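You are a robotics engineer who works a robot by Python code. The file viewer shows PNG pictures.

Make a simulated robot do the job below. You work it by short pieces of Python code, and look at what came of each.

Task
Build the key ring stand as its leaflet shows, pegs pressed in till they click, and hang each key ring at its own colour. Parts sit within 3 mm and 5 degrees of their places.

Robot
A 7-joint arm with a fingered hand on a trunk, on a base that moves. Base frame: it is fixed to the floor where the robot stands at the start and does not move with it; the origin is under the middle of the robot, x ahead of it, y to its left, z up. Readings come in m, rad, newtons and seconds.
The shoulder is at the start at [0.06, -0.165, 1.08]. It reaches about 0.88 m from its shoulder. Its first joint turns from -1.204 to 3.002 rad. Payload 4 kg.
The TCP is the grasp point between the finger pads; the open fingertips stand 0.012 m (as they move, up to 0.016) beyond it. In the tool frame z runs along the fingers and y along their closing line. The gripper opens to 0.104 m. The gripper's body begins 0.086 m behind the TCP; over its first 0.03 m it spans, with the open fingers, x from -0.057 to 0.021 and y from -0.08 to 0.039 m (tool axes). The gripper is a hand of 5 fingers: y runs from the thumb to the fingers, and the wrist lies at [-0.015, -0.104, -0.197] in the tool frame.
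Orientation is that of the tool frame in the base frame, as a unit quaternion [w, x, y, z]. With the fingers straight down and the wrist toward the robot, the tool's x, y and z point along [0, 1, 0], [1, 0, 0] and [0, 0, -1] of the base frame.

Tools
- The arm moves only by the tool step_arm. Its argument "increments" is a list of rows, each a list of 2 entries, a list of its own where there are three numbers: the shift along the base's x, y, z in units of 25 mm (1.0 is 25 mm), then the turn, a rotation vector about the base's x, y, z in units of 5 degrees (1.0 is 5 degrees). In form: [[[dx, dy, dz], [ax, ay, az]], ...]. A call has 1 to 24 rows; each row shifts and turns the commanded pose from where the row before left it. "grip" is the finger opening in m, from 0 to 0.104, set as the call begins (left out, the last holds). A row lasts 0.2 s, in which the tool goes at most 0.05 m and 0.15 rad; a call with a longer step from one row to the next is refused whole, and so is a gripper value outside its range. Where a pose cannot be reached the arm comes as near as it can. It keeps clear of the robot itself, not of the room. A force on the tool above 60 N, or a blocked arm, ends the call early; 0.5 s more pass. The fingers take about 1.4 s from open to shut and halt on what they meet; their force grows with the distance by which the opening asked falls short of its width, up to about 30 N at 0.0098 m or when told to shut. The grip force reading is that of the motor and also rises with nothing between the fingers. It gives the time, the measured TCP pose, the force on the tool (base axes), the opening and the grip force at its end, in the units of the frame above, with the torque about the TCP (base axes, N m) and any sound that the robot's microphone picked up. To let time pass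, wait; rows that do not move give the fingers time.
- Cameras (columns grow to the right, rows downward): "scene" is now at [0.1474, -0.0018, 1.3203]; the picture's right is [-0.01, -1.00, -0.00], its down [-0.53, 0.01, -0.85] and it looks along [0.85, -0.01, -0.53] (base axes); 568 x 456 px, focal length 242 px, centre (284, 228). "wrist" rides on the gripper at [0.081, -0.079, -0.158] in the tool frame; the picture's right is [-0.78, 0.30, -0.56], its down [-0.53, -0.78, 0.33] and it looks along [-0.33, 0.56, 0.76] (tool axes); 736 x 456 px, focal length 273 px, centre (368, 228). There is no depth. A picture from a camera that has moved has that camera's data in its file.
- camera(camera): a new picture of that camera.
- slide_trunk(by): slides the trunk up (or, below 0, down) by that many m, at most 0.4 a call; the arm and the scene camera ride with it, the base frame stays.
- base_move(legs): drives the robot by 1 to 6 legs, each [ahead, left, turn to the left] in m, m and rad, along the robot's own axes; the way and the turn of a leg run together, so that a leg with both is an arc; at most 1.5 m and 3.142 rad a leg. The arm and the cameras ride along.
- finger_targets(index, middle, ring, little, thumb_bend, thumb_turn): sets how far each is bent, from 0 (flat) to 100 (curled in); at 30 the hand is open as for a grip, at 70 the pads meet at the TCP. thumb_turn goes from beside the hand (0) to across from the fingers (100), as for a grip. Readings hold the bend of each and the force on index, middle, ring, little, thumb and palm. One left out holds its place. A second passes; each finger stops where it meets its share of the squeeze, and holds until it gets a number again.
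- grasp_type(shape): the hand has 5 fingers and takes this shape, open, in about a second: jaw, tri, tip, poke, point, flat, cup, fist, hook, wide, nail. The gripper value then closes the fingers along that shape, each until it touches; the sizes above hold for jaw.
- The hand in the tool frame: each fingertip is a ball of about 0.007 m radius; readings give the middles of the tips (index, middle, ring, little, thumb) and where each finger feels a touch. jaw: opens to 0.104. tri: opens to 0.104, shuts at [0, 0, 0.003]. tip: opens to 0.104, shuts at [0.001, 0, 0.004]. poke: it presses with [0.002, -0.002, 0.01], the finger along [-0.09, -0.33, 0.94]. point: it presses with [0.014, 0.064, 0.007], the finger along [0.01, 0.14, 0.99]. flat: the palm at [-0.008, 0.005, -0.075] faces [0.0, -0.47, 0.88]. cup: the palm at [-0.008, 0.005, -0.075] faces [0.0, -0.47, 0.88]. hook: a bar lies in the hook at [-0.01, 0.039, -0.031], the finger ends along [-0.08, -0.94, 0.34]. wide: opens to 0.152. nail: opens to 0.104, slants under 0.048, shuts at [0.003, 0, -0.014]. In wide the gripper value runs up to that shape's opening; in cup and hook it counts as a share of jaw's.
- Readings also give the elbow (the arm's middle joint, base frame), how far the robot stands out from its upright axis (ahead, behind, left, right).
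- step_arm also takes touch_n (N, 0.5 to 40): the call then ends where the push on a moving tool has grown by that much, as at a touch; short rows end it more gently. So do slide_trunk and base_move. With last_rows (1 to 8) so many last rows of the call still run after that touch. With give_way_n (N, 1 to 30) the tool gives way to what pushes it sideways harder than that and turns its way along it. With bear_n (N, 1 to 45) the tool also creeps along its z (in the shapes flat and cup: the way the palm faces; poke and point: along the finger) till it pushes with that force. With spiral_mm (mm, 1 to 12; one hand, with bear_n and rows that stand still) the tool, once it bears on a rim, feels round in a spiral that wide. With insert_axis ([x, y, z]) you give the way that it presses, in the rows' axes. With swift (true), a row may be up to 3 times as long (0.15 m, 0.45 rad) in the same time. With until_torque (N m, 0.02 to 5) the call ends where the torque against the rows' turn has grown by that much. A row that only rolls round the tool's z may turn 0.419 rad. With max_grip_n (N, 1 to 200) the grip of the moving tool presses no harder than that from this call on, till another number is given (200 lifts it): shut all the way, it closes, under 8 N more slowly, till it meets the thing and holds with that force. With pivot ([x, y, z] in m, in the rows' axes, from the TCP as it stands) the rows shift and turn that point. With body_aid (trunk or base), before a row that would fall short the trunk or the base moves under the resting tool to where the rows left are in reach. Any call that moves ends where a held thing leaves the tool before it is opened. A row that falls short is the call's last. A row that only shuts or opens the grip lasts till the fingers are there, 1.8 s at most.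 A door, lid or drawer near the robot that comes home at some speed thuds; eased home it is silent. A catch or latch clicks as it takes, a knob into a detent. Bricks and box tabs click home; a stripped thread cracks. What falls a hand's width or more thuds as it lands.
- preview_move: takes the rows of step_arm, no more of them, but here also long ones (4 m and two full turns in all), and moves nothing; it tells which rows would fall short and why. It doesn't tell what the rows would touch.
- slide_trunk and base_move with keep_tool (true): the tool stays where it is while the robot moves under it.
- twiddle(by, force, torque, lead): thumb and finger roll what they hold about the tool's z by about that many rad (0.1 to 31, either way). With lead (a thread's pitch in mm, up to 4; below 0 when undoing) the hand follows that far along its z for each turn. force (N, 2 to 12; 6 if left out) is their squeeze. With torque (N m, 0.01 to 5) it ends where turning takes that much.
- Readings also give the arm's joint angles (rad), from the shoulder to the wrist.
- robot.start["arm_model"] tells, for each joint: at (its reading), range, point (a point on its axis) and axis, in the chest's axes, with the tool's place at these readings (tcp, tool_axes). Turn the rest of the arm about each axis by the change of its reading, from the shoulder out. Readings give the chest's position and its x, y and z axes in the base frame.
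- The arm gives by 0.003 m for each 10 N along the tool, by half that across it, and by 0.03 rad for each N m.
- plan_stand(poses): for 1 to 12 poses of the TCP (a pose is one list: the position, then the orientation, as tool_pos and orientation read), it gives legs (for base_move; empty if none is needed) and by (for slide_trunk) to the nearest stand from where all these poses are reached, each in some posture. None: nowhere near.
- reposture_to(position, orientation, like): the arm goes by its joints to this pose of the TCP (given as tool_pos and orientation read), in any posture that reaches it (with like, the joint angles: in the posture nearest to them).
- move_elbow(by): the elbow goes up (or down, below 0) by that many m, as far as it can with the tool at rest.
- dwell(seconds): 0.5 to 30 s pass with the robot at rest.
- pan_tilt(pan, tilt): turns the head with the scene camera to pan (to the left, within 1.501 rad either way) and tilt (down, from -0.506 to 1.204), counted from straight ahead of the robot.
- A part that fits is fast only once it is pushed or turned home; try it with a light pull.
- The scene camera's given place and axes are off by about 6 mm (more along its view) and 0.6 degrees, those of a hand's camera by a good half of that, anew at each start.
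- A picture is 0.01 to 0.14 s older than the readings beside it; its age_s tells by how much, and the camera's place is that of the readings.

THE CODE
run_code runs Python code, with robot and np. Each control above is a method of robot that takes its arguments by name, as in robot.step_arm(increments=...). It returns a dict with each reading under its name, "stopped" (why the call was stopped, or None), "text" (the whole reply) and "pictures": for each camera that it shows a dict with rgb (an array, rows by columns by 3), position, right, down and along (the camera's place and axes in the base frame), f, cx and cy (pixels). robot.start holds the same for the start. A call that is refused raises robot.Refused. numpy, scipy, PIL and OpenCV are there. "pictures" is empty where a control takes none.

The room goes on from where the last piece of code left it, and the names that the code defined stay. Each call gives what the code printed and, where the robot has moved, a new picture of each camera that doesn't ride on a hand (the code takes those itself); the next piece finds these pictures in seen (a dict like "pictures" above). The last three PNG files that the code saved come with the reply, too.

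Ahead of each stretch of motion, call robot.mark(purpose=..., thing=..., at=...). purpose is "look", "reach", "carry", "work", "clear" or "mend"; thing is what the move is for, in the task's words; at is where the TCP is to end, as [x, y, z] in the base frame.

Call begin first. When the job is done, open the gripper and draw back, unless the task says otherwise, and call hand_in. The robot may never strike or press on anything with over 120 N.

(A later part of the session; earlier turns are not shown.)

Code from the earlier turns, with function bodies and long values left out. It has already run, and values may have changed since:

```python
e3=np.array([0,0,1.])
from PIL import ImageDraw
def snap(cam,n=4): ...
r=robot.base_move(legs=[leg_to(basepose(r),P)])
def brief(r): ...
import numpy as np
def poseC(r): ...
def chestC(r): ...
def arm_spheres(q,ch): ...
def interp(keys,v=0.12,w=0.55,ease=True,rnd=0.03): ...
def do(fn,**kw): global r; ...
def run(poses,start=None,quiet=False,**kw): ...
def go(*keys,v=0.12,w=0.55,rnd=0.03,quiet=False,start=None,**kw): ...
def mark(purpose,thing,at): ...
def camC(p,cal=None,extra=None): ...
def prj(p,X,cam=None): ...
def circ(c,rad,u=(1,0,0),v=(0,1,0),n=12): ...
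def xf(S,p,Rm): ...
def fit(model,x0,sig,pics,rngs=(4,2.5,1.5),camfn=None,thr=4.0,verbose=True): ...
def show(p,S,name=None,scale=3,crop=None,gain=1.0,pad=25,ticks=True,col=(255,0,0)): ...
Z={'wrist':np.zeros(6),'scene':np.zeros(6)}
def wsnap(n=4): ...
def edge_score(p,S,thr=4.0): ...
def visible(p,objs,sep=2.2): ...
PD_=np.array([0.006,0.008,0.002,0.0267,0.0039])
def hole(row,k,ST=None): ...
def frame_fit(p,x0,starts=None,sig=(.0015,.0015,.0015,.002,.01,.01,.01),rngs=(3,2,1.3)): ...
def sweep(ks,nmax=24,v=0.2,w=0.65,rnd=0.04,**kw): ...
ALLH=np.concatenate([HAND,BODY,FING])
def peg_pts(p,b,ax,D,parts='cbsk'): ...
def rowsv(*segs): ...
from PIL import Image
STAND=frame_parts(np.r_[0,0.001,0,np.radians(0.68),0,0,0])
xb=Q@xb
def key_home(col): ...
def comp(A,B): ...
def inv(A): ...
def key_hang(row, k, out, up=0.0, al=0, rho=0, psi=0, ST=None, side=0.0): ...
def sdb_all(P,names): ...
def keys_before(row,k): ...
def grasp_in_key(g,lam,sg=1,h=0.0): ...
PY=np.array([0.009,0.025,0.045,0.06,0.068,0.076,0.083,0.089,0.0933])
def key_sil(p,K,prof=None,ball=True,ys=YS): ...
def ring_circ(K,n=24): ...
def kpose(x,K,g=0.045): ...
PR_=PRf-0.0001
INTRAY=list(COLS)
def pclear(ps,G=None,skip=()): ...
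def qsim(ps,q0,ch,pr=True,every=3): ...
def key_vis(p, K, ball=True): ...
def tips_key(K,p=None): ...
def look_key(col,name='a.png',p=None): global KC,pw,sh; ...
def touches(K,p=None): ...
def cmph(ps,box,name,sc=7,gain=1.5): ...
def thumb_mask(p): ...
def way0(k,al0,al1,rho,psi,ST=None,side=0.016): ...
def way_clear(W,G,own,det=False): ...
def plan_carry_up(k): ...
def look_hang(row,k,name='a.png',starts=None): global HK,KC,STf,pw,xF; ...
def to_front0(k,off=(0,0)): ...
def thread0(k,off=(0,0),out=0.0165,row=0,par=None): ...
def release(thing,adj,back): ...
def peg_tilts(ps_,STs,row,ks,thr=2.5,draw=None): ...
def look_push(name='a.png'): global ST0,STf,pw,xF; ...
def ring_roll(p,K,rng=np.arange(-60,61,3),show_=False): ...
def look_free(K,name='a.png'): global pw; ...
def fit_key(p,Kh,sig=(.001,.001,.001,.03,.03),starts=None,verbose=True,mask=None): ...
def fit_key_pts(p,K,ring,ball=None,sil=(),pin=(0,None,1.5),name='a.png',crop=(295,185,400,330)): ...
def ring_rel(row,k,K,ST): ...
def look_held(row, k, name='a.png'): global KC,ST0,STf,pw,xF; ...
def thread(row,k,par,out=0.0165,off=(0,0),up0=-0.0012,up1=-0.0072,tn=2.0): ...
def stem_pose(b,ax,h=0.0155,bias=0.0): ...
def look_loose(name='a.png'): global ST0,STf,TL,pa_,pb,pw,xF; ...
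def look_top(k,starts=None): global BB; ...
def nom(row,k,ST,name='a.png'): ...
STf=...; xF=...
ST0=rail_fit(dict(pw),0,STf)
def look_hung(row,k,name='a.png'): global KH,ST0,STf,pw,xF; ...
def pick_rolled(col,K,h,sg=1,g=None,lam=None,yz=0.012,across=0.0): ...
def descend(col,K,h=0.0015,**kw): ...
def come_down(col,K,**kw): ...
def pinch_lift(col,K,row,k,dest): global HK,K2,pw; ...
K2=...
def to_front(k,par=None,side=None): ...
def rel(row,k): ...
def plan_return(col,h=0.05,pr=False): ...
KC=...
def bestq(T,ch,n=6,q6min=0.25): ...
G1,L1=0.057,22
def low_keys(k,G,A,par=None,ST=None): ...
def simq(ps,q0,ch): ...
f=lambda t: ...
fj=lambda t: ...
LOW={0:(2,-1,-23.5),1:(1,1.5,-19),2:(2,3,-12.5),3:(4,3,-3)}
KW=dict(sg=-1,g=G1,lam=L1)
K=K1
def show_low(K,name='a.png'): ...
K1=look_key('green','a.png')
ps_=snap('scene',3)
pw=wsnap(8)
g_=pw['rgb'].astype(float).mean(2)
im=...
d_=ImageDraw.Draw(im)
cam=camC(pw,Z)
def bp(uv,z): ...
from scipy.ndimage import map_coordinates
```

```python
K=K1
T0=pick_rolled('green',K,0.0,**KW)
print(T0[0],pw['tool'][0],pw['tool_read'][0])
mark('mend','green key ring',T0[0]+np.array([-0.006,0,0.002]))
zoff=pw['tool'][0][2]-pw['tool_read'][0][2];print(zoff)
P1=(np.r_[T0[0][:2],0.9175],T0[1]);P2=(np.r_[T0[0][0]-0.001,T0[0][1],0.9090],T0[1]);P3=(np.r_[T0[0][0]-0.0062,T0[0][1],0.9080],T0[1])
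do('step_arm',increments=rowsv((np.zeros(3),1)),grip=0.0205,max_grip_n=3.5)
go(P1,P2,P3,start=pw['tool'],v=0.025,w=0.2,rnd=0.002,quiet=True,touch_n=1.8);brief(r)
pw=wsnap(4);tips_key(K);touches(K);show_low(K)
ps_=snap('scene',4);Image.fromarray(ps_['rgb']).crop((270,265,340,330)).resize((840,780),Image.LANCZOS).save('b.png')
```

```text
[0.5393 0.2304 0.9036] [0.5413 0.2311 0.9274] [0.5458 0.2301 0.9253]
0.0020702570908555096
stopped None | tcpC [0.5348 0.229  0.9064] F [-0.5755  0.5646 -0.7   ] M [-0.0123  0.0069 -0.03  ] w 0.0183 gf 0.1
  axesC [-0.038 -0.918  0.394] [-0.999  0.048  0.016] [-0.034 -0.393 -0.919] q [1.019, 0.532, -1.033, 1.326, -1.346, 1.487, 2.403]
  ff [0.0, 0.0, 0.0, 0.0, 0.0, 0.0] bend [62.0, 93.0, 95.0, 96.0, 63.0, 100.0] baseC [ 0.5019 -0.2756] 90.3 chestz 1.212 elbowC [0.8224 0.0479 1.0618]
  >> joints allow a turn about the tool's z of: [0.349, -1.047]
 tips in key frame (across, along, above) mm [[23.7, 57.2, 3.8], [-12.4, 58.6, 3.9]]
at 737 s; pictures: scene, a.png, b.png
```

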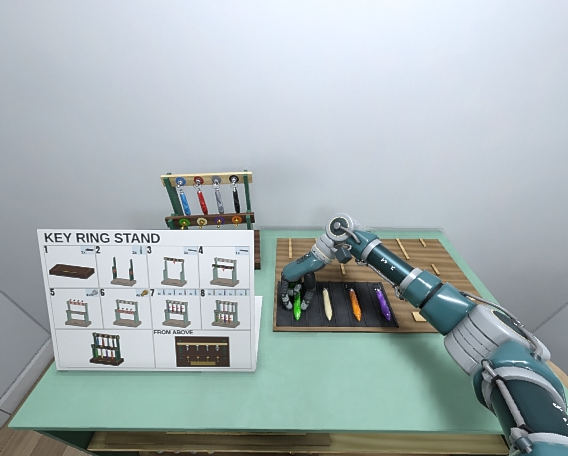

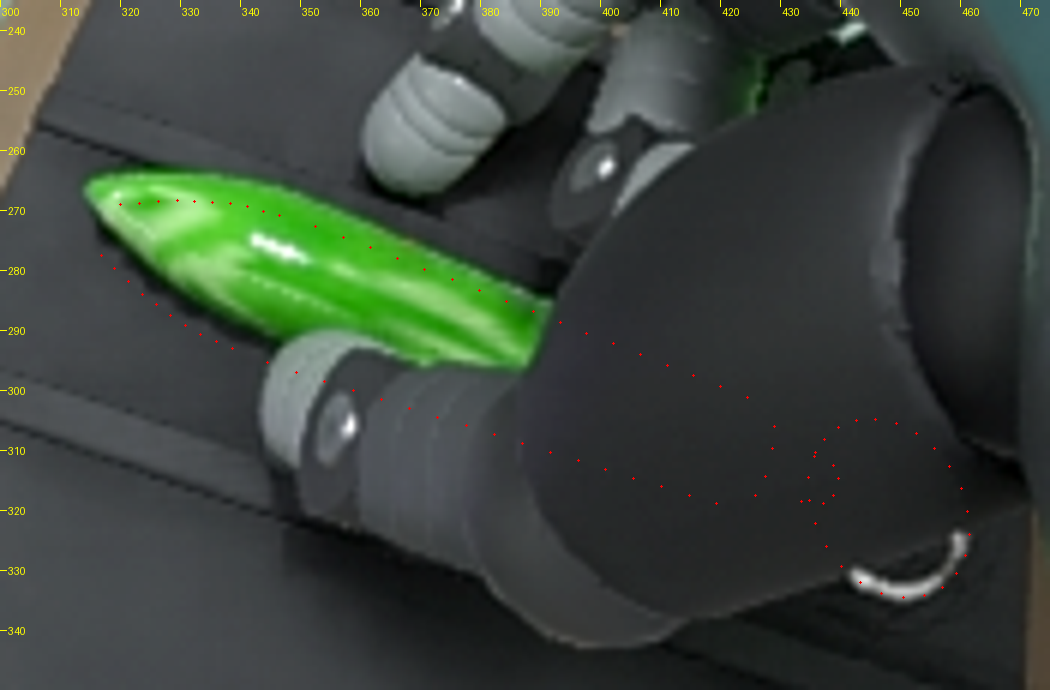

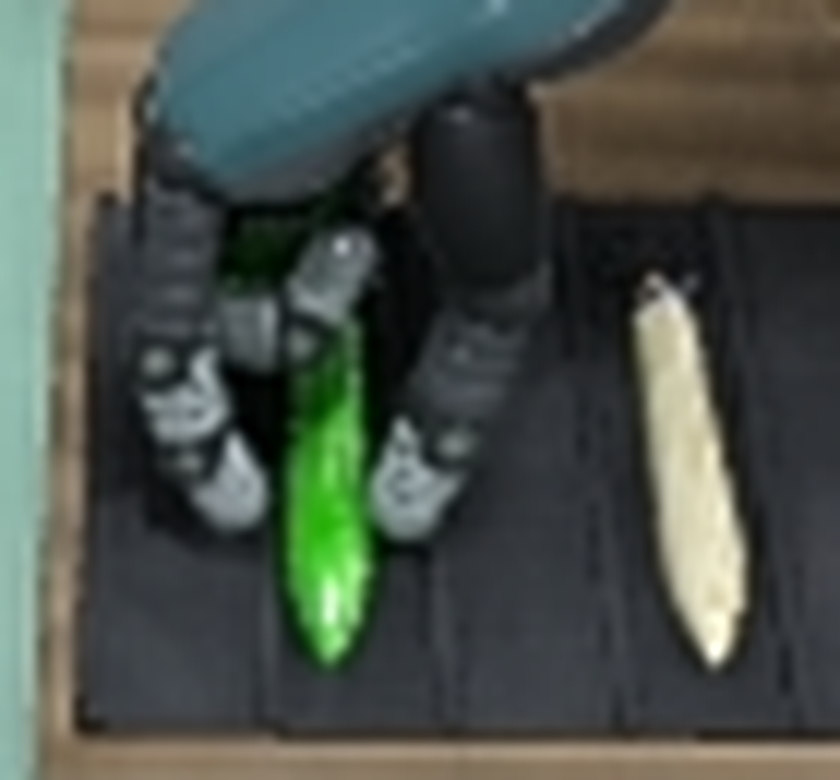

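```python
do('step_arm',increments=rowsv((np.array([-0.0024,0,0]),1),(np.array([0,0,-0.004]),3)),touch_n=1.8);brief(r)
pw=wsnap(4);tips_key(K);touches(K)
def fit_tray_key(K,name='a.png'):
    q=dict(pw);q['mask']=thumb_mask(pw);ok=key_vis(pw,K);best=None
    md=lambda y,i:key_sil(pw,kpose([y[0],y[1],0,0,y[2]],K))[ok]
    for dx in (0,-0.002,-0.004,-0.006):
        for a in (0,0.05,-0.05,0.1,-0.1):
            y,sd=fit(md,np.r_[dx,0,a],[.003,.001,.06],[q],(3,2,1.3),thr=2.5,verbose=False);s_=edge_score(q,md(y,0),2.5)
            if best is None or s_>best[0]: best=(s_,y)
    y=best[1];K2=kpose([y[0],y[1],0,0,y[2]],K);print(' own',(y[:2]*1000).round(1),np.degrees(y[2]).round(1),'score',round(best[0]));tips_key(K2);show_low(K2,name);return K2
K2=fit_tray_key(K)
```

```text
stopped stopped in row 4: the force on the tool changed by as much as was asked; the commanded pose now lies on the row's line, as far along as the tool got | tcpC [0.5333 0.2301 0.9058] F [ 0.   0.  -0.8] M [ 0.0178 -0.0261 -0.02  ] w 0.0213 gf 0.0
  axesC [-0.038 -0.918  0.394] [-0.999  0.048  0.016] [-0.034 -0.393 -0.919] q [1.019, 0.525, -1.037, 1.321, -1.347, 1.484, 2.402]
  ff [0.1, 0.0, 0.0, 0.0, 0.1, 0.0] bend [62.0, 93.0, 95.0, 96.0, 61.0, 100.0] baseC [ 0.5019 -0.2756] 90.3 chestz 1.212 elbowC [0.8219 0.048  1.0601]
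  >> joints allow a turn about the tool's z of: [0.349, -1.047] | stopped in row 4: the force on the tool changed by as much as was asked; the commanded pose now lies on the row's line, as far along as the tool got
 tips in key frame (across, along, above) mm [[26.2, 55.9, 1.6], [-8.8, 56.9, 1.7]]
 own [-6.2 -0.4] -0.1 score 27
 tips in key frame (across, along, above) mm [[20.0, 55.6, 1.6], [-15.0, 56.4, 1.7]]
at 738 s; pictures: scene, a.png
```

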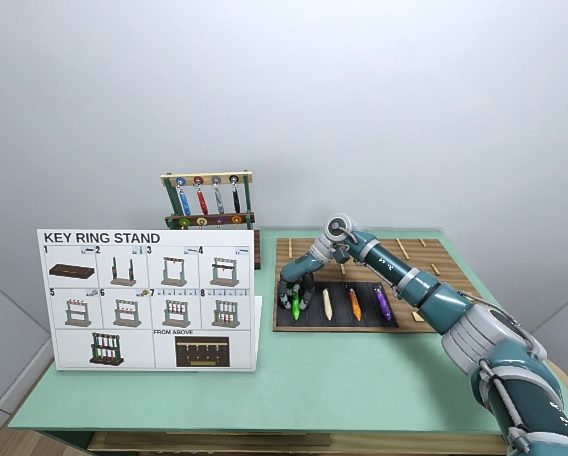

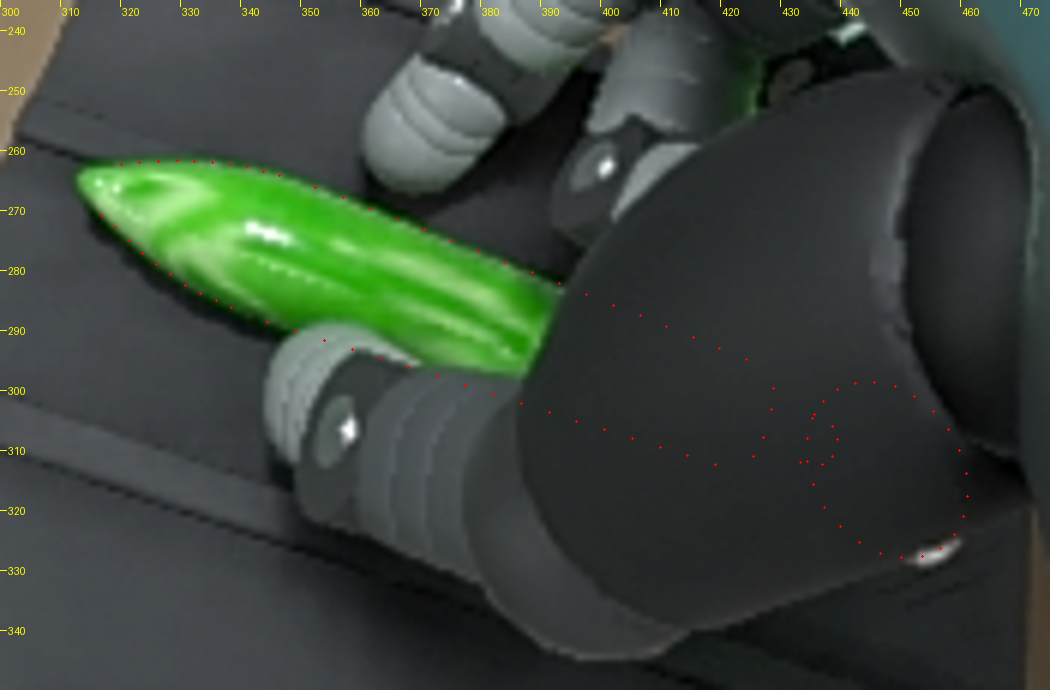

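```python
do('step_arm',increments=rowsv((np.zeros(3),2)),grip=0.0,max_grip_n=3.5);brief(r)
pw=wsnap(4);K3=fit_tray_key(K2);touches(K3)
ps_=snap('scene',4);Image.fromarray(ps_['rgb']).crop((270,265,340,330)).resize((840,780),Image.LANCZOS).save('b.png')
```

```text
stopped None | tcpC [0.535  0.2303 0.9037] F [-0.452   0.4956  1.3   ] M [ 0.0316 -0.0015  0.    ] w 0.0109 gf 3.2
  axesC [-0.038 -0.918  0.394] [-0.999  0.048  0.016] [-0.034 -0.393 -0.919] q [1.018, 0.527, -1.037, 1.323, -1.347, 1.482, 2.402]
  ff [3.5, 0.0, 0.0, 0.0, 3.5, 0.0] bend [66.0, 97.0, 98.0, 99.0, 64.0, 100.0] baseC [ 0.5018 -0.2756] 90.3 chestz 1.2121 elbowC [0.8208 0.0464 1.0611]
  >> mean force: [0.24, 0.0, 0.33] | touch: [[0.0005, 0.0061, 0.0046], -, -, -, [-0.0003, -0.01, 0.0037]] | joints allow a turn about the tool's z of: [0.349, -1.047]
 own [ 0.6 -0. ] 0.9 score 27
 tips in key frame (across, along, above) mm [[13.4, 56.3, 1.9], [-13.9, 56.5, 2.7]]
   index touch in key frame [ 8.4 56.8  0.9] F 3.5
   thumb touch in key frame [-7.8 56.6  1.2] F 3.5
at 740 s; pictures: scene, a.png, b.png
```

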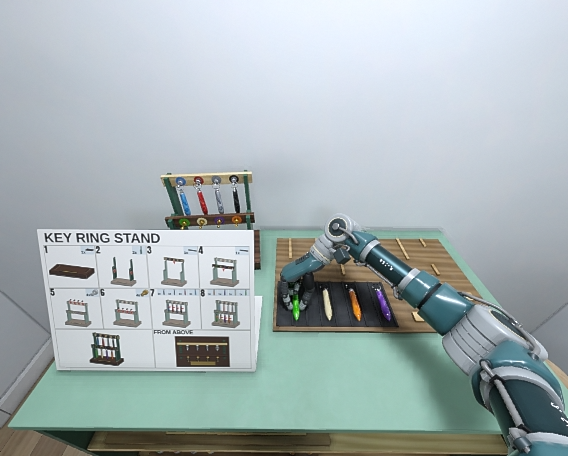

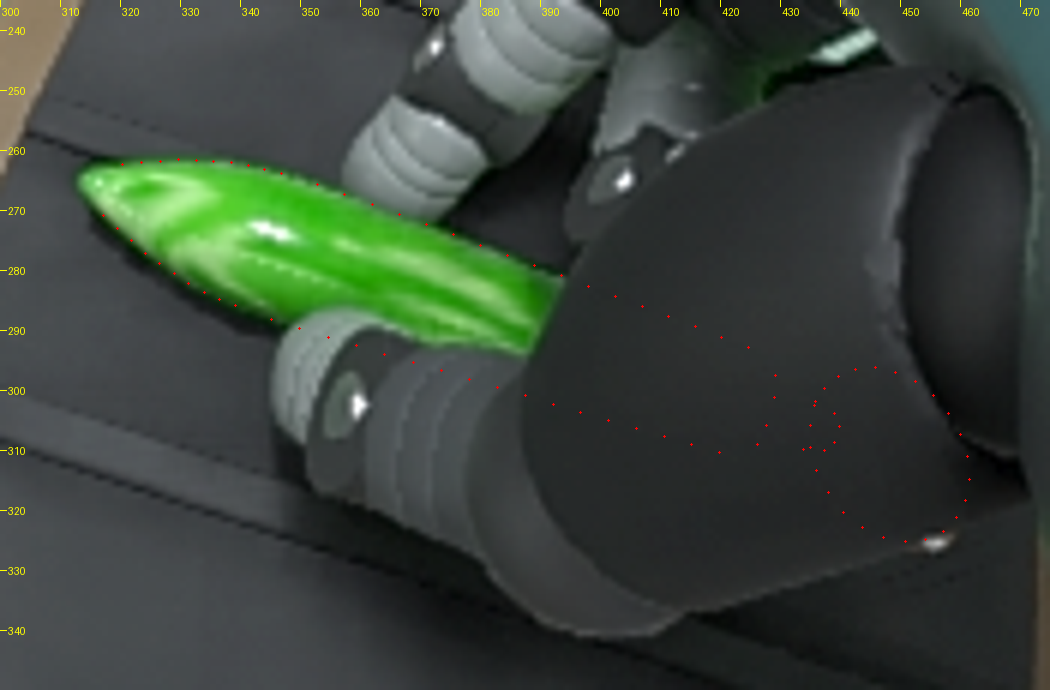

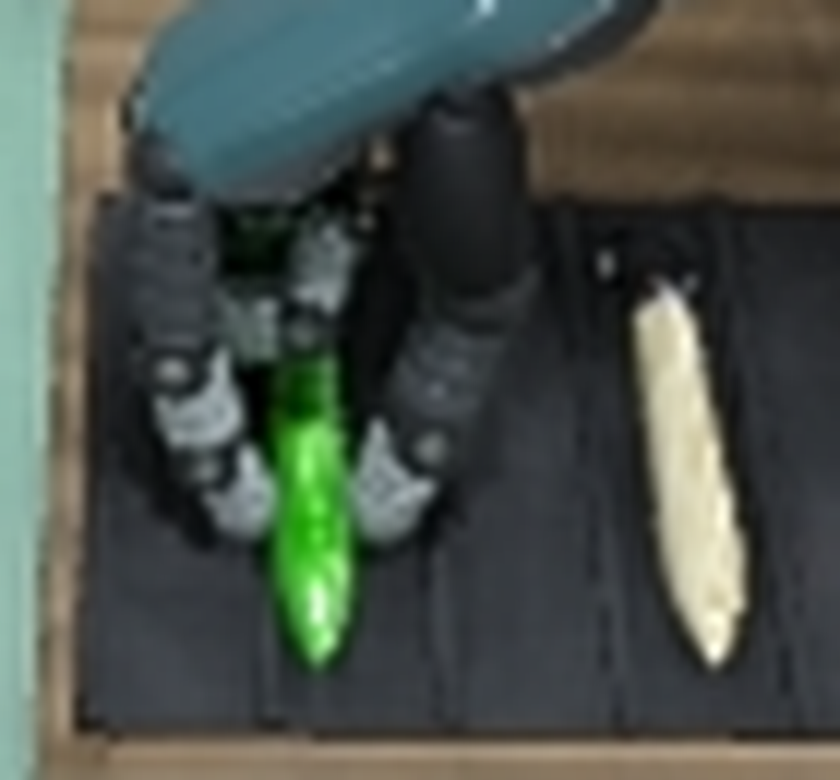

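```python
HK=comp(inv(pw['tool']),K3)
mark('carry','green key ring',comp(key_hang(1,0,0.0165,-0.0072,*LOW[0]),inv(HK))[0])
do('step_arm',increments=rowsv((e3*0.004,1),(e3*0.016,2)),grip=0.0,max_grip_n=3.5);brief(r)
pw=wsnap(4);K2,HK2,S=fit_key(pw,HK);tips_key(K2);touches(K2);show_low(K2)
print(HK[0]*1000,HK2[0]*1000,HK[1][:,1],HK2[1][:,1])
```

```text
stopped None | tcpC [0.5327 0.2305 0.9258] F [-0.0399  0.5083  0.1   ] M [-0.0316  0.0015  0.    ] w 0.0108 gf 3.5
  axesC [-0.037 -0.918  0.395] [-0.999  0.046  0.015] [-0.032 -0.394 -0.919] q [1.045, 0.534, -1.028, 1.346, -1.333, 1.503, 2.436]
  ff [3.1, 0.0, 0.0, 0.0, 3.3, 0.0] bend [66.0, 97.0, 99.0, 100.0, 64.0, 100.0] baseC [ 0.5019 -0.2756] 90.3 chestz 1.212 elbowC [0.8242 0.0492 1.0699]
  >> touch: [[0.0014, 0.0067, 0.0046], -, -, -, [0.0003, -0.01, 0.0042]] | joints allow a turn about the tool's z of: [0.349, -1.047]
 key change [-0.3  0.2  0.1] [1.6 0.6] score 25 of 64 | pinch in key [ 1.  56.6  1.4] t in tool [ 0.937 -0.065  0.343]
 tips in key frame (across, along, above) mm [[13.8, 55.9, 1.8], [-13.6, 56.5, 2.6]]
   index touch in key frame [ 9.4 57.3  1.2] F 3.1
   thumb touch in key frame [-7.4 57.2  0.8] F 3.3
[-52.9128   0.8767 -15.8051] [-53.1847   1.0851 -14.3602] [ 0.9276 -0.0554  0.3695] [ 0.9369 -0.0654  0.3435]
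at 741 s; pictures: scene, a.png
```

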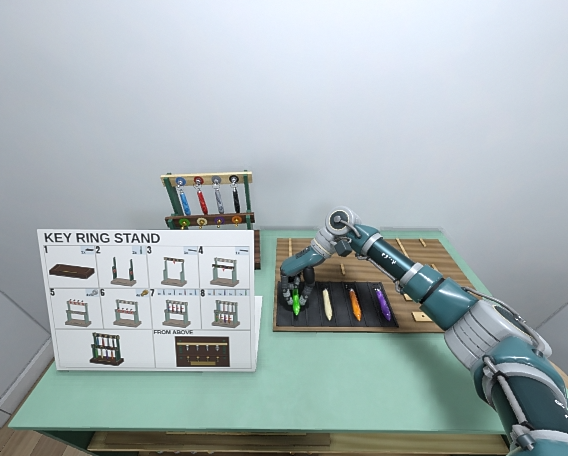

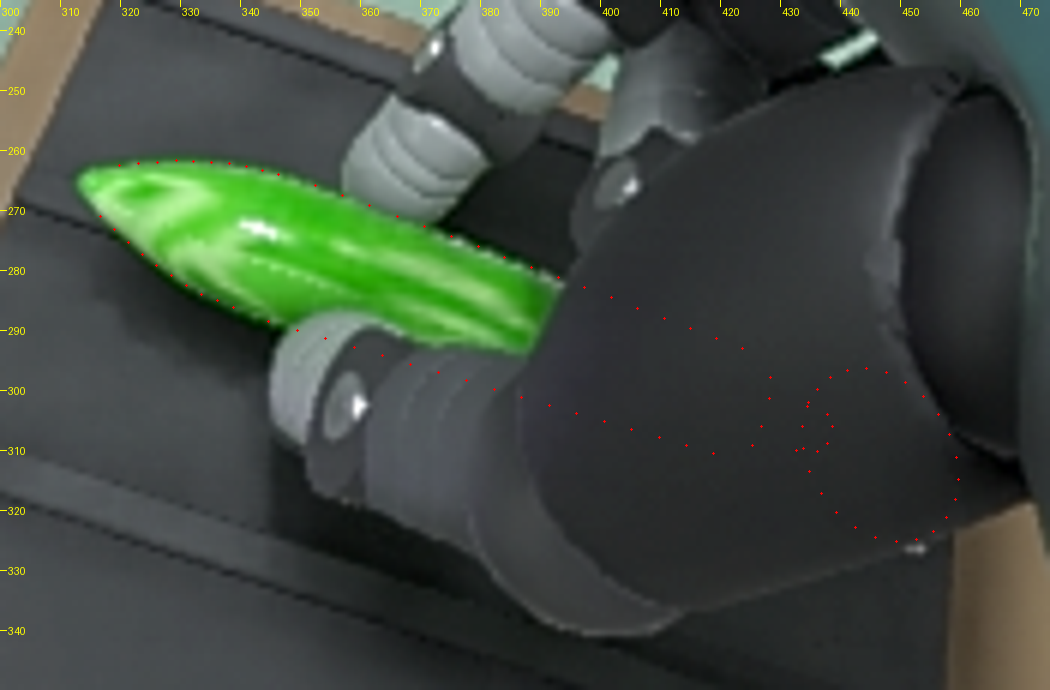

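```python
HK=HK2;INTRAY.remove('green');keys_before(1,0);G=inv(HK)
def hclear(k,G,par,outs=((0.039,0.001),(0.018,0.0),(0.018,-0.007))):
    return [min(pclear([comp(key_hang(1,k,o,u,*par),G)],G,skip=(f'bp{k}',) if False else ())) for o,u in outs]
for par in (LOW[0],(2,-2,-24),(2,-3,-24),(2,0,-24),(2,-2,-26)):
    Th=comp(key_hang(1,0,0.039,0.001,*par),G)
    print(par,hclear(0,G,par),'wrist',(Th[0]+Th[1]@ALLH[0,:3]).round(3))
A=poseC(r);KK=low_keys(0,G,A);ps=sweep(KK,v=0.15,w=0.55);print(sorted(pclear(ps[2:],G))[:5]);Q=qsim(ps,r['joint angles'],chestC(r),every=2)
```

```text
(2, -1, -23.5) [(0.004, 'ribR', 1, 0), (0.01, 'fob-bp0', -1, 0), (0.012, 'fob-base', -1, 0)] wrist [0.415 0.262 1.053]
(2, -2, -24) [(0.006, 'ribR', 1, 0), (0.01, 'fob-bp0', -1, 0), (0.012, 'fob-base', -1, 0)] wrist [0.416 0.264 1.055]
(2, -3, -24) [(0.006, 'ribR', 1, 0), (0.01, 'fob-bp0', -1, 0), (0.012, 'fob-base', -1, 0)] wrist [0.415 0.263 1.057]
(2, 0, -24) [(0.006, 'ribR', 1, 0), (0.01, 'fob-bp0', -1, 0), (0.012, 'fob-base', -1, 0)] wrist [0.416 0.264 1.051]
(2, -2, -26) [(0.011, 'fob-bp0', -1, 0), (0.01, 'fob-bp0', -1, 0), (0.012, 'fob-base', -1, 0)] wrist [0.419 0.27  1.055]
check: n 24 arm (-0.004, 'leaflet', 23) hand (0.004, 'ribR', 23) ikerr 0.0 jmargin 0.46 q end [ 0.95  0.05 -1.07  1.23 -1.78  0.49  1.29] elbow [0.668 0.067 1.02 ]
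[(0.004, 'ribR', 1, 21), (0.008, 'leaflet', 0, 19), (0.008, 'ribR', 1, 20), (0.01, 'leaflet', 0, 18), (0.013, 'fob-bp3', -1, 15)]
   0 [ 1.06  0.53 -1.03  1.34 -1.33  1.51  2.44] e 0.0001 elb [0.82 0.05 1.07] clr 0.116
   2 [ 1.08  0.54 -1.01  1.39 -1.36  1.48  2.41] e 0.0000 elb [0.83 0.06 1.08] clr 0.128
   4 [ 1.08  0.55 -0.99  1.46 -1.43  1.38  2.31] e 0.0000 elb [0.83 0.05 1.08] clr 0.135
   6 [ 1.06  0.56 -0.97  1.53 -1.51  1.28  2.21] e 0.0000 elb [0.83 0.05 1.08] clr 0.134
   8 [ 1.04  0.57 -0.96  1.59 -1.59  1.17  2.09] e 0.0000 elb [0.84 0.05 1.07] clr 0.128
   10 [ 1.    0.58 -0.94  1.63 -1.65  1.05  1.96] e 0.0000 elb [0.84 0.04 1.06] clr 0.12
   12 [ 0.96  0.57 -0.92  1.65 -1.71  0.92  1.8 ] e 0.0000 elb [0.84 0.03 1.05] clr 0.109
   14 [ 0.91  0.54 -0.91  1.63 -1.72  0.79  1.59] e 0.0000 elb [0.83 0.03 1.04] clr 0.094
   16 [ 0.86  0.42 -0.91  1.53 -1.65  0.67  1.29] e 0.0001 elb [0.79 0.03 1.01] clr 0.071
   18 [ 0.86  0.29 -0.94  1.43 -1.65  0.61  1.18] e 0.0000 elb [0.75 0.04 1.  ] clr 0.056
   20 [ 0.89  0.16 -0.99  1.34 -1.76  0.56  1.26] e 0.0000 elb [0.7  0.06 1.01] clr 0.019
   22 [ 0.92  0.06 -1.02  1.25 -1.81  0.53  1.28] e 0.0000 elb [0.67 0.06 1.01] clr -0.001
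   23 [ 0.92  0.04 -1.02  1.23 -1.81  0.52  1.28] e 0.0001 elb [0.66 0.06 1.01] clr -0.005
at 741 s; pictures: none, as the robot has not moved
```

```python
LOW[0]=(2,-1,-25.5)
A=poseC(r);KK=low_keys(0,G,A);KK=KK[:2]+[comp(key_hang(1,0,0.046,0.005,*LOW[0],None,0.096),G)]
ps=sweep(KK,v=0.15,w=0.55);print(sorted(pclear(ps[2:],G))[:3])
run(ps,touch_n=None) if False else run(ps)
def look_low(k,name='a.png',refit=True,crop=None):
    global pw,xF,STf,KC,ST0,HK
    pw=wsnap(5)
    if refit:
        KC,H2,S=fit_key(pw,HK,sig=(.0007,.0007,.0007,.008,.03));HK=H2
    KC=comp(pw['tool'],HK)
    q=dict(pw);m=Image.fromarray(pw['mask']);d=ImageDraw.Draw(m);uv=prj(pw,np.array([KC[0],KC[0]+KC[1][:,1]*0.093]));d.line([tuple(uv[0]),tuple(uv[1])],fill=255,width=30);q['mask']=np.array(m);q.pop('_f',None)
    xF,STf=frame_fit(q,xF,[np.r_[dx,dy,dz,0,0,0,0] for dx,dy,dz in ((0,0,0),(0.002,0,0),(-.002,0,0),(0,.002,0),(0,-.002,0),(0,0,.002),(0,0,-.002))]);ST0=STf
    ring_rel(1,k,KC,ST0);Rr=ST0[4][1][1]
    S2=[key_sil(pw,KC)[key_vis(pw,KC)],ring_circ(KC)]
    for j in range(4):
        hp,n=hole(1,j,ST0);S2+=[peg_pts(pw,hp,n,PD_),xf(circ([0,0,0],0.0135,n=24),hp,Rr)]
    V=visible(q,STf);S2+=[xf(M['E'][V[j]],*T) for j,(M,T) in enumerate(STf)]
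    S2=np.concatenate(S2);cam=camC(pw,Z);S2=S2[(S2[:,:3]-cam[0])@cam[1][:,2]>0.03]
    show(pw,S2,name,scale=3,crop=crop or (200,120,640,456),gain=1.3)
look_low(0)
```

```text
check: n 21 arm (0.052, 'leaflet', 20) hand (0.023, 'rings', 20) ikerr 0.0 jmargin 0.5 q end [ 0.88  0.27 -0.95  1.39 -1.6   0.62  1.12] elbow [0.741 0.048 1.008]
[(0.013, 'fob-bp2', -1, 17), (0.013, 'fob-bp2', -1, 18), (0.015, 'fob-bp3', -1, 15)]
stopped None | tcpC [0.3297 0.3656 0.9716] F [ 0.9331 -0.3595  0.    ] M [ 0.0123 -0.0069  0.01  ] w 0.0091 gf 3.7
  axesC [ 0.157 -0.346 -0.925] [-0.851 -0.523  0.051] [-0.501  0.779 -0.376] q [0.86, 0.264, -0.93, 1.403, -1.62, 0.634, 1.124]
  ff [3.4, 0.1, 0.0, 0.0, 3.6, 0.1] bend [66.0, 97.0, 99.0, 100.0, 65.0, 100.0] baseC [ 0.5018 -0.2756] 90.3 chestz 1.2118 elbowC [0.7399 0.0455 1.005 ]
  >> touch: [[0.0008, 0.0062, 0.0058], -, -, -, [0.0004, -0.0102, 0.0043]] | joints allow a turn about the tool's z of: [1.571, -3.665]
 key change [-0.   0.2  0.1] [ 1.7 -0.1] score 24 of 64 | pinch in key [ 1.  56.5  1.3] t in tool [ 0.947 -0.062  0.315]
 base shift [ 1.3 -0.6  0.8] yaw -0.23 sway -0.01 rock L,R [-0.16  0.37] score 115
 ring centre vs hole (right,up,out) mm [94.   4.1 44.1] fob dir [ 0.041 -0.998  0.054] normal [0.43 0.07 0.9 ]
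at 745 s; pictures: scene, a.png
```

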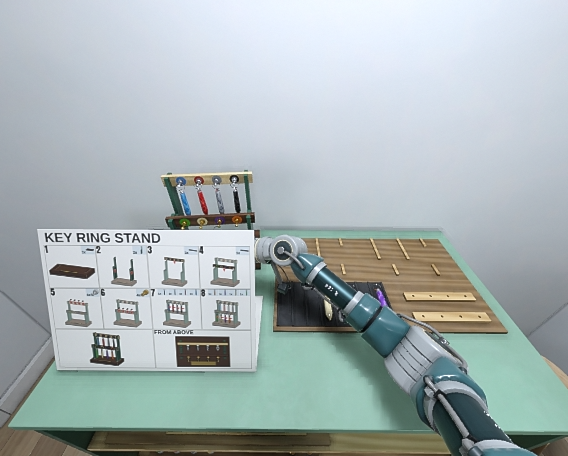

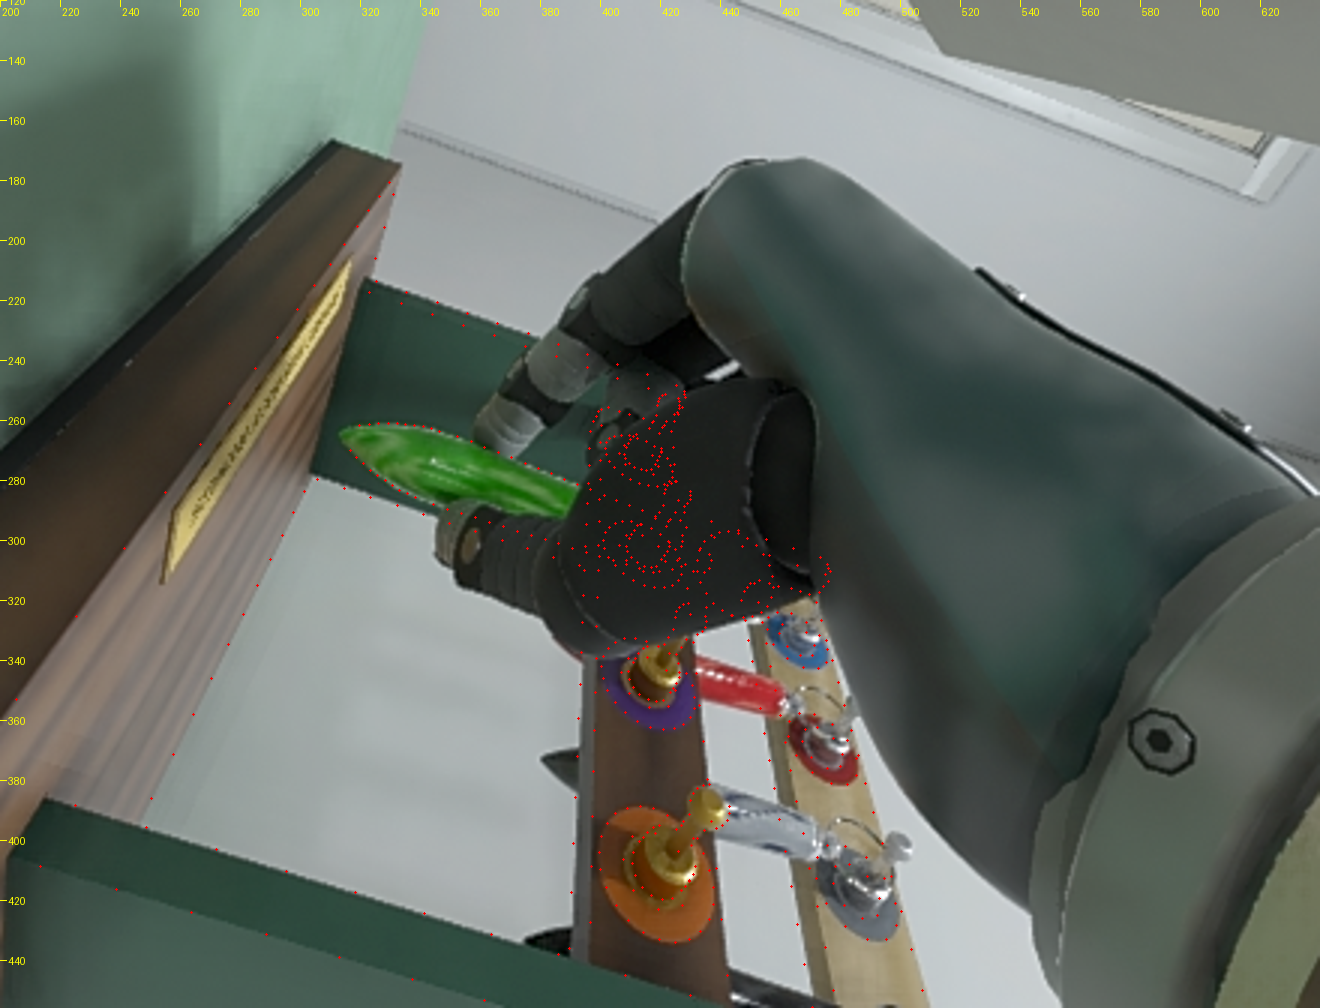

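```python
pw=wsnap(10);KC=comp(pw['tool'],HK)
show(pw,np.r_[key_sil(pw,KC)[key_vis(pw,KC)],ring_circ(KC)],'a.png',scale=7,crop=(305,245,480,345),gain=2.0)
ps_=snap('scene',10);c=prj(ps_,KC[0])[0];print(c)
hp,n=hole(1,2,STAND);Rr=STAND[4][1][1]
show(ps_,np.r_[ring_circ(KC),xf(circ([0,0,0],0.0135,n=12),hp,Rr)],'b.png',scale=12,crop=(170,200,270,245),gain=1.3)
```

```text
[217.5393 232.6608]
at 745 s; pictures: a.png, b.png
```

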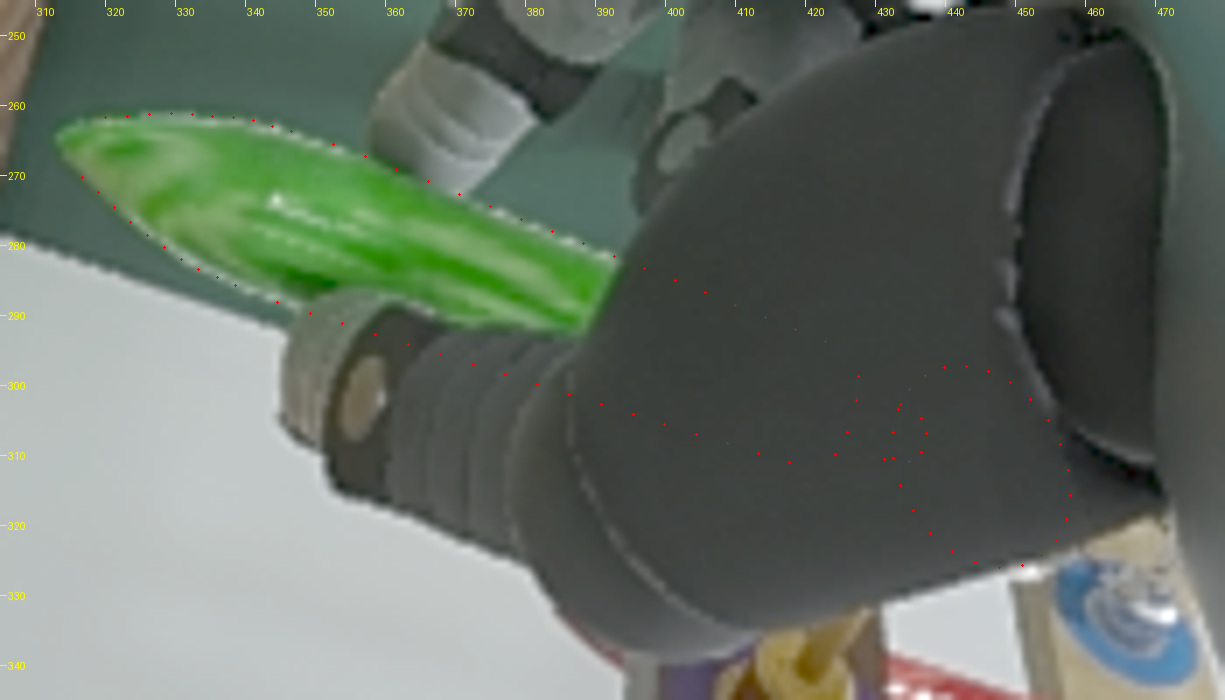

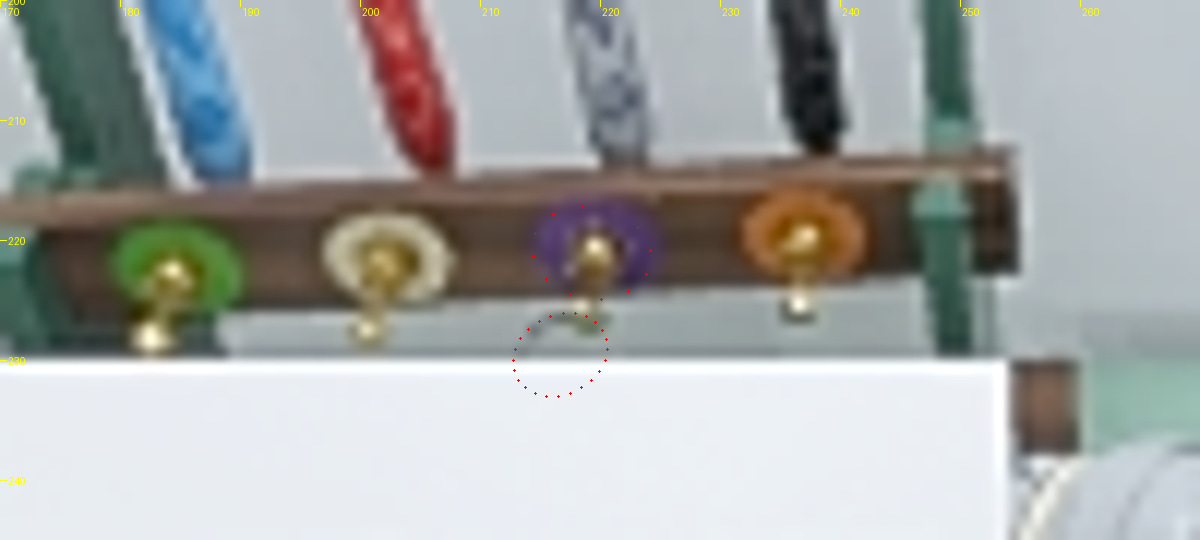

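```python
G=inv(HK)
W=[key_hang(1,0,0.045,0.003,*LOW[0],STf,0.035),key_hang(1,0,0.040,-0.0005,*LOW[0],STf,0.0)]
Ts=[comp(K_,G) for K_ in W];ps=interp([pw['tool']]+Ts,0.06,0.3,rnd=0.01)
print(sorted(pclear(ps,G))[:3]);Q=qsim(ps,r['joint angles'],chestC(r),every=4)
S=arm_spheres(Q[-1,:7],chestC(r));print(np.c_[S[-7:],sdb_all(S[-7:],['leaflet'])[0]].round(3))
```

```text
[(0.009, 'ribR', 1, 9), (0.011, 'ribR', 1, 8), (0.012, 'fob-bp2', -1, 0)]
   0 [ 0.87  0.25 -0.93  1.39 -1.62  0.63  1.13] e 0.0000 elb [0.74 0.05 1.  ] clr 0.049
   4 [ 0.88  0.16 -0.97  1.33 -1.68  0.58  1.15] e 0.0002 elb [0.7  0.05 1.  ] clr 0.025
   8 [ 0.9   0.05 -1.    1.23 -1.72  0.54  1.14] e 0.0002 elb [0.67 0.06 1.01] clr 0.004
   9 [ 0.9   0.04 -1.    1.22 -1.72  0.54  1.14] e 0.0000 elb [0.66 0.06 1.01] clr 0.002
[[0.591 0.133 1.012 0.05  0.096]
 [0.563 0.155 1.018 0.049 0.067]
 [0.535 0.177 1.024 0.048 0.039]
 [0.507 0.199 1.03  0.048 0.016]
 [0.478 0.221 1.036 0.047 0.002]
 [0.45  0.244 1.042 0.046 0.007]
 [0.422 0.266 1.048 0.045 0.024]]
at 745 s; pictures: none, as the robot has not moved
```

```python
run(ps,start=pw['tool'])
look_low(0,refit=False)
def scene_zoom(k,name='b.png',n=10):
    global ps_
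    ps_=snap('scene',n);hp,nn=hole(1,k,STAND);Rr=STAND[4][1][1];c=prj(ps_,hp)[0]
    Kw=comp(poseC(r),HK) if HK is not None else None
    im=Image.fromarray(np.clip(ps_['rgb']*1.25,0,255).astype(np.uint8)).crop((int(c[0]-25),int(c[1]-14),int(c[0]+35),int(c[1]+16))).resize((1200,600),Image.BICUBIC);im.save(name)
scene_zoom(0)
```

```text
stopped None | tcpC [0.2337 0.3595 0.9673] F [-0.2324  0.4539 -0.5   ] M [0.0042 0.022  0.01  ] w 0.0091 gf 3.6
  axesC [ 0.147 -0.323 -0.935] [-0.85  -0.525  0.048] [-0.506  0.787 -0.352] q [0.899, 0.045, -1.004, 1.23, -1.735, 0.531, 1.161]
  ff [3.3, 0.0, 0.1, 0.1, 3.5, 0.1] bend [66.0, 97.0, 99.0, 100.0, 65.0, 100.0] baseC [ 0.5018 -0.2756] 90.3 chestz 1.2109 elbowC [0.663  0.0577 1.0075]
  >> touch: [[0.0014, 0.0063, 0.0052], -, -, -, [0.0002, -0.0107, 0.0044]] | joints allow a turn about the tool's z of: [1.047, -3.491]
 base shift [-0.5 -0.2  1. ] yaw -0.14 sway 0.51 rock L,R [-0.11  0.39] score 78
 ring centre vs hole (right,up,out) mm [-1.3 -0.9 40.5] fob dir [ 0.031 -0.999  0.026] normal [0.43 0.04 0.9 ]
at 748 s; pictures: scene, a.png, b.png
```

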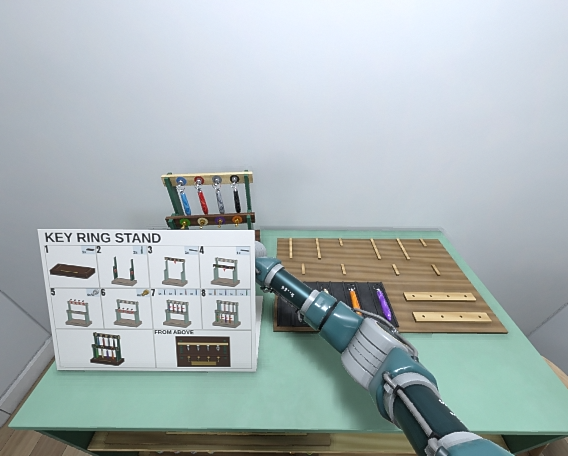

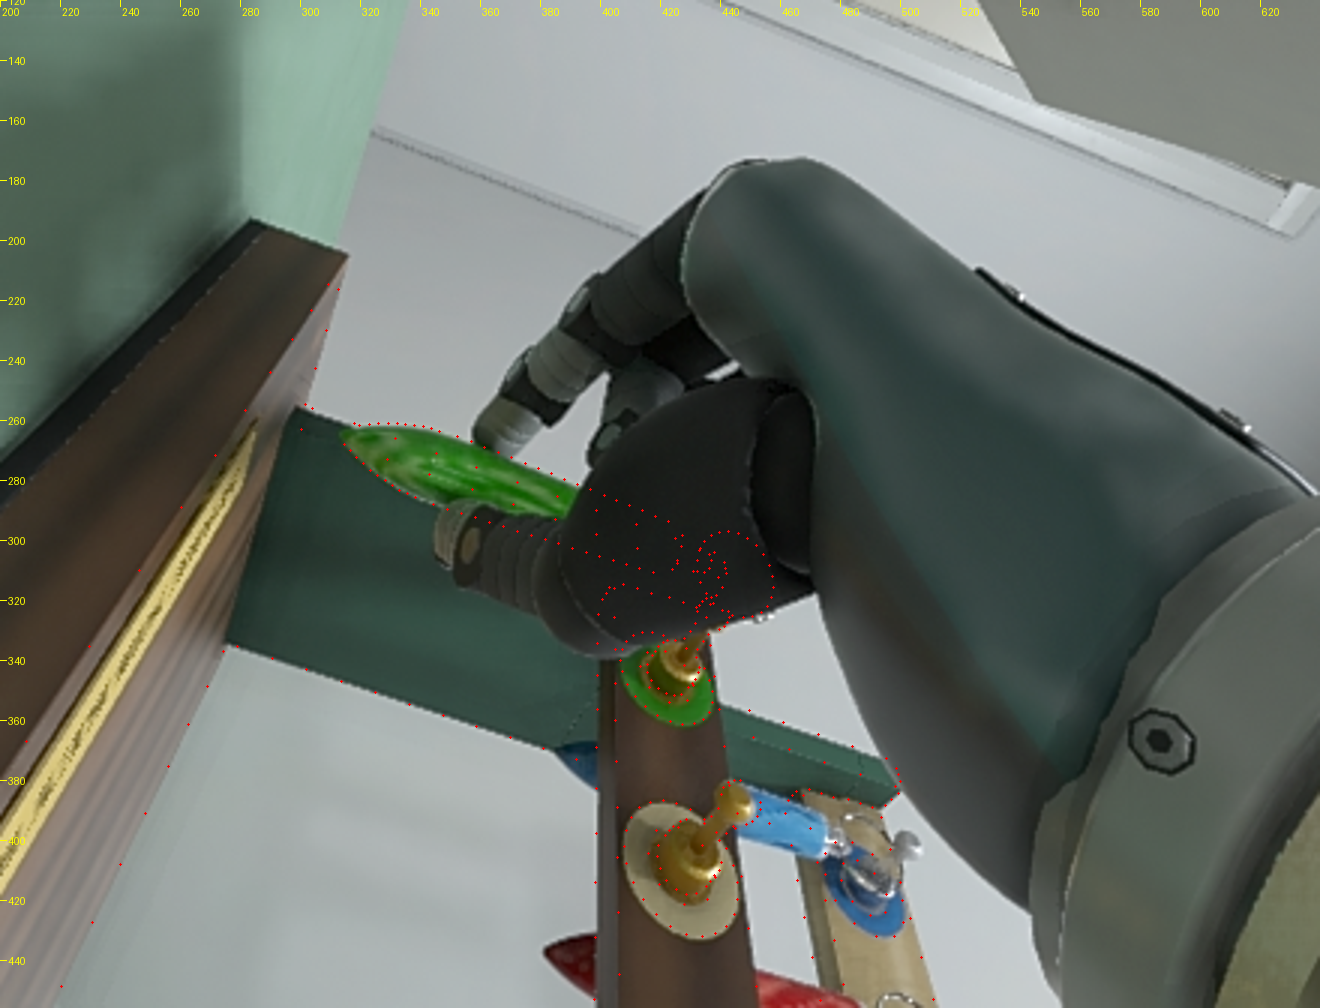

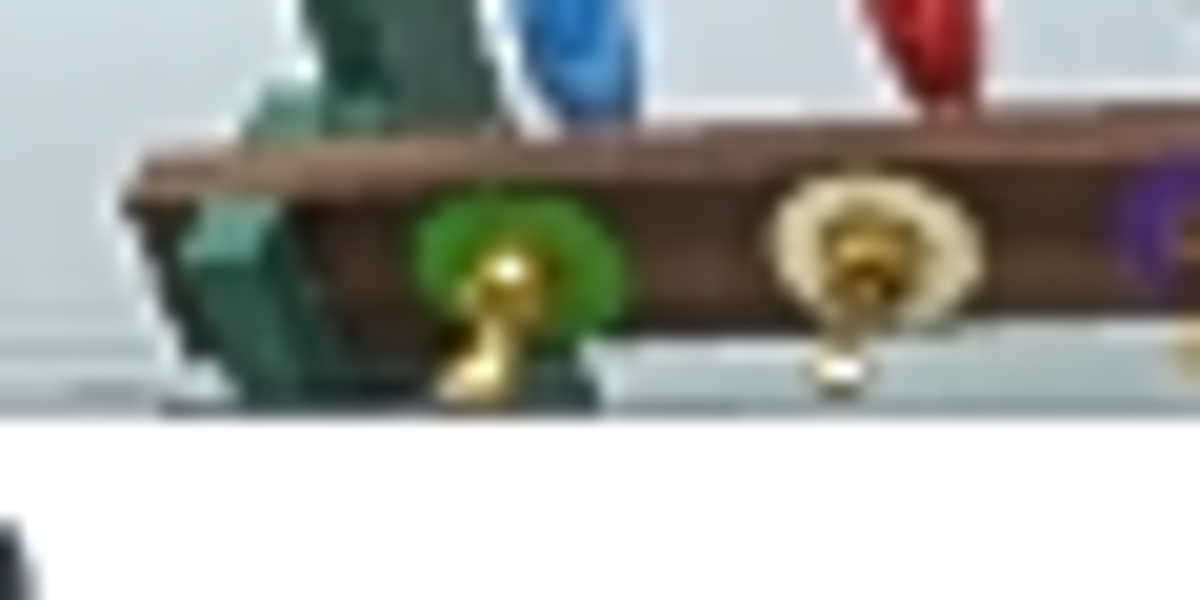

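```python
def thread_low(k,par,out=0.0155,off=(0,0),up0=-0.001,up1=-0.0065,tn=2.0):
    G=inv(HK);o=xb*off[0]+e3*off[1]
    Ts=[comp((K_[0]+o,K_[1]),G) for K_ in (key_hang(1,k,0.035,up0,*par,ST0),key_hang(1,k,out+0.002,up0,par[0]*0.5,*par[1:],ST0),key_hang(1,k,out,up1,par[0]*0.25,*par[1:],ST0))]
    print(sorted(pclear(Ts,G,skip=()))[:2])
    go(*Ts,start=pw['tool'],v=0.025,w=0.2,rnd=0.003,quiet=True,touch_n=tn);brief(r)
    look_low(k,refit=False,crop=(290,230,520,400));scene_zoom(k)
thread_low(0,(2,-1,-25),off=(-0.0003,0))
```

```text
[(0.01, 'fob-bp0', -1, 0), (0.01, 'fob-bp0', -1, 1)]
stopped None | tcpC [0.2324 0.3865 0.9621] F [-0.8261 -0.7534  0.5   ] M [ 0.0082 -0.0289 -0.01  ] w 0.0091 gf 3.5
  axesC [ 0.134 -0.294 -0.946] [-0.853 -0.52   0.041] [-0.504  0.802 -0.321] q [0.906, -0.012, -0.949, 1.091, -1.611, 0.536, 0.946]
  ff [3.3, 0.0, 0.0, 0.0, 3.6, 0.0] bend [66.0, 97.0, 99.0, 100.0, 65.0, 100.0] baseC [ 0.5019 -0.2756] 90.3 chestz 1.2109 elbowC [0.6459 0.0625 1.0118]
  >> touch: [[0.0011, 0.0054, 0.0064], -, -, -, [-0.0006, -0.0106, 0.0038]] | joints allow a turn about the tool's z of: [0.873, -3.316]
 base shift [-3.3  0.6  2.8] yaw -0.07 sway 0.7 rock L,R [-0.46  0.08] score 64
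 ring centre vs hole (right,up,out) mm [ 1.4 -6.2 17.6] fob dir [ 0.021 -1.    -0.001] normal [0.42 0.01 0.91]
at 750 s; pictures: scene, a.png, b.png
```

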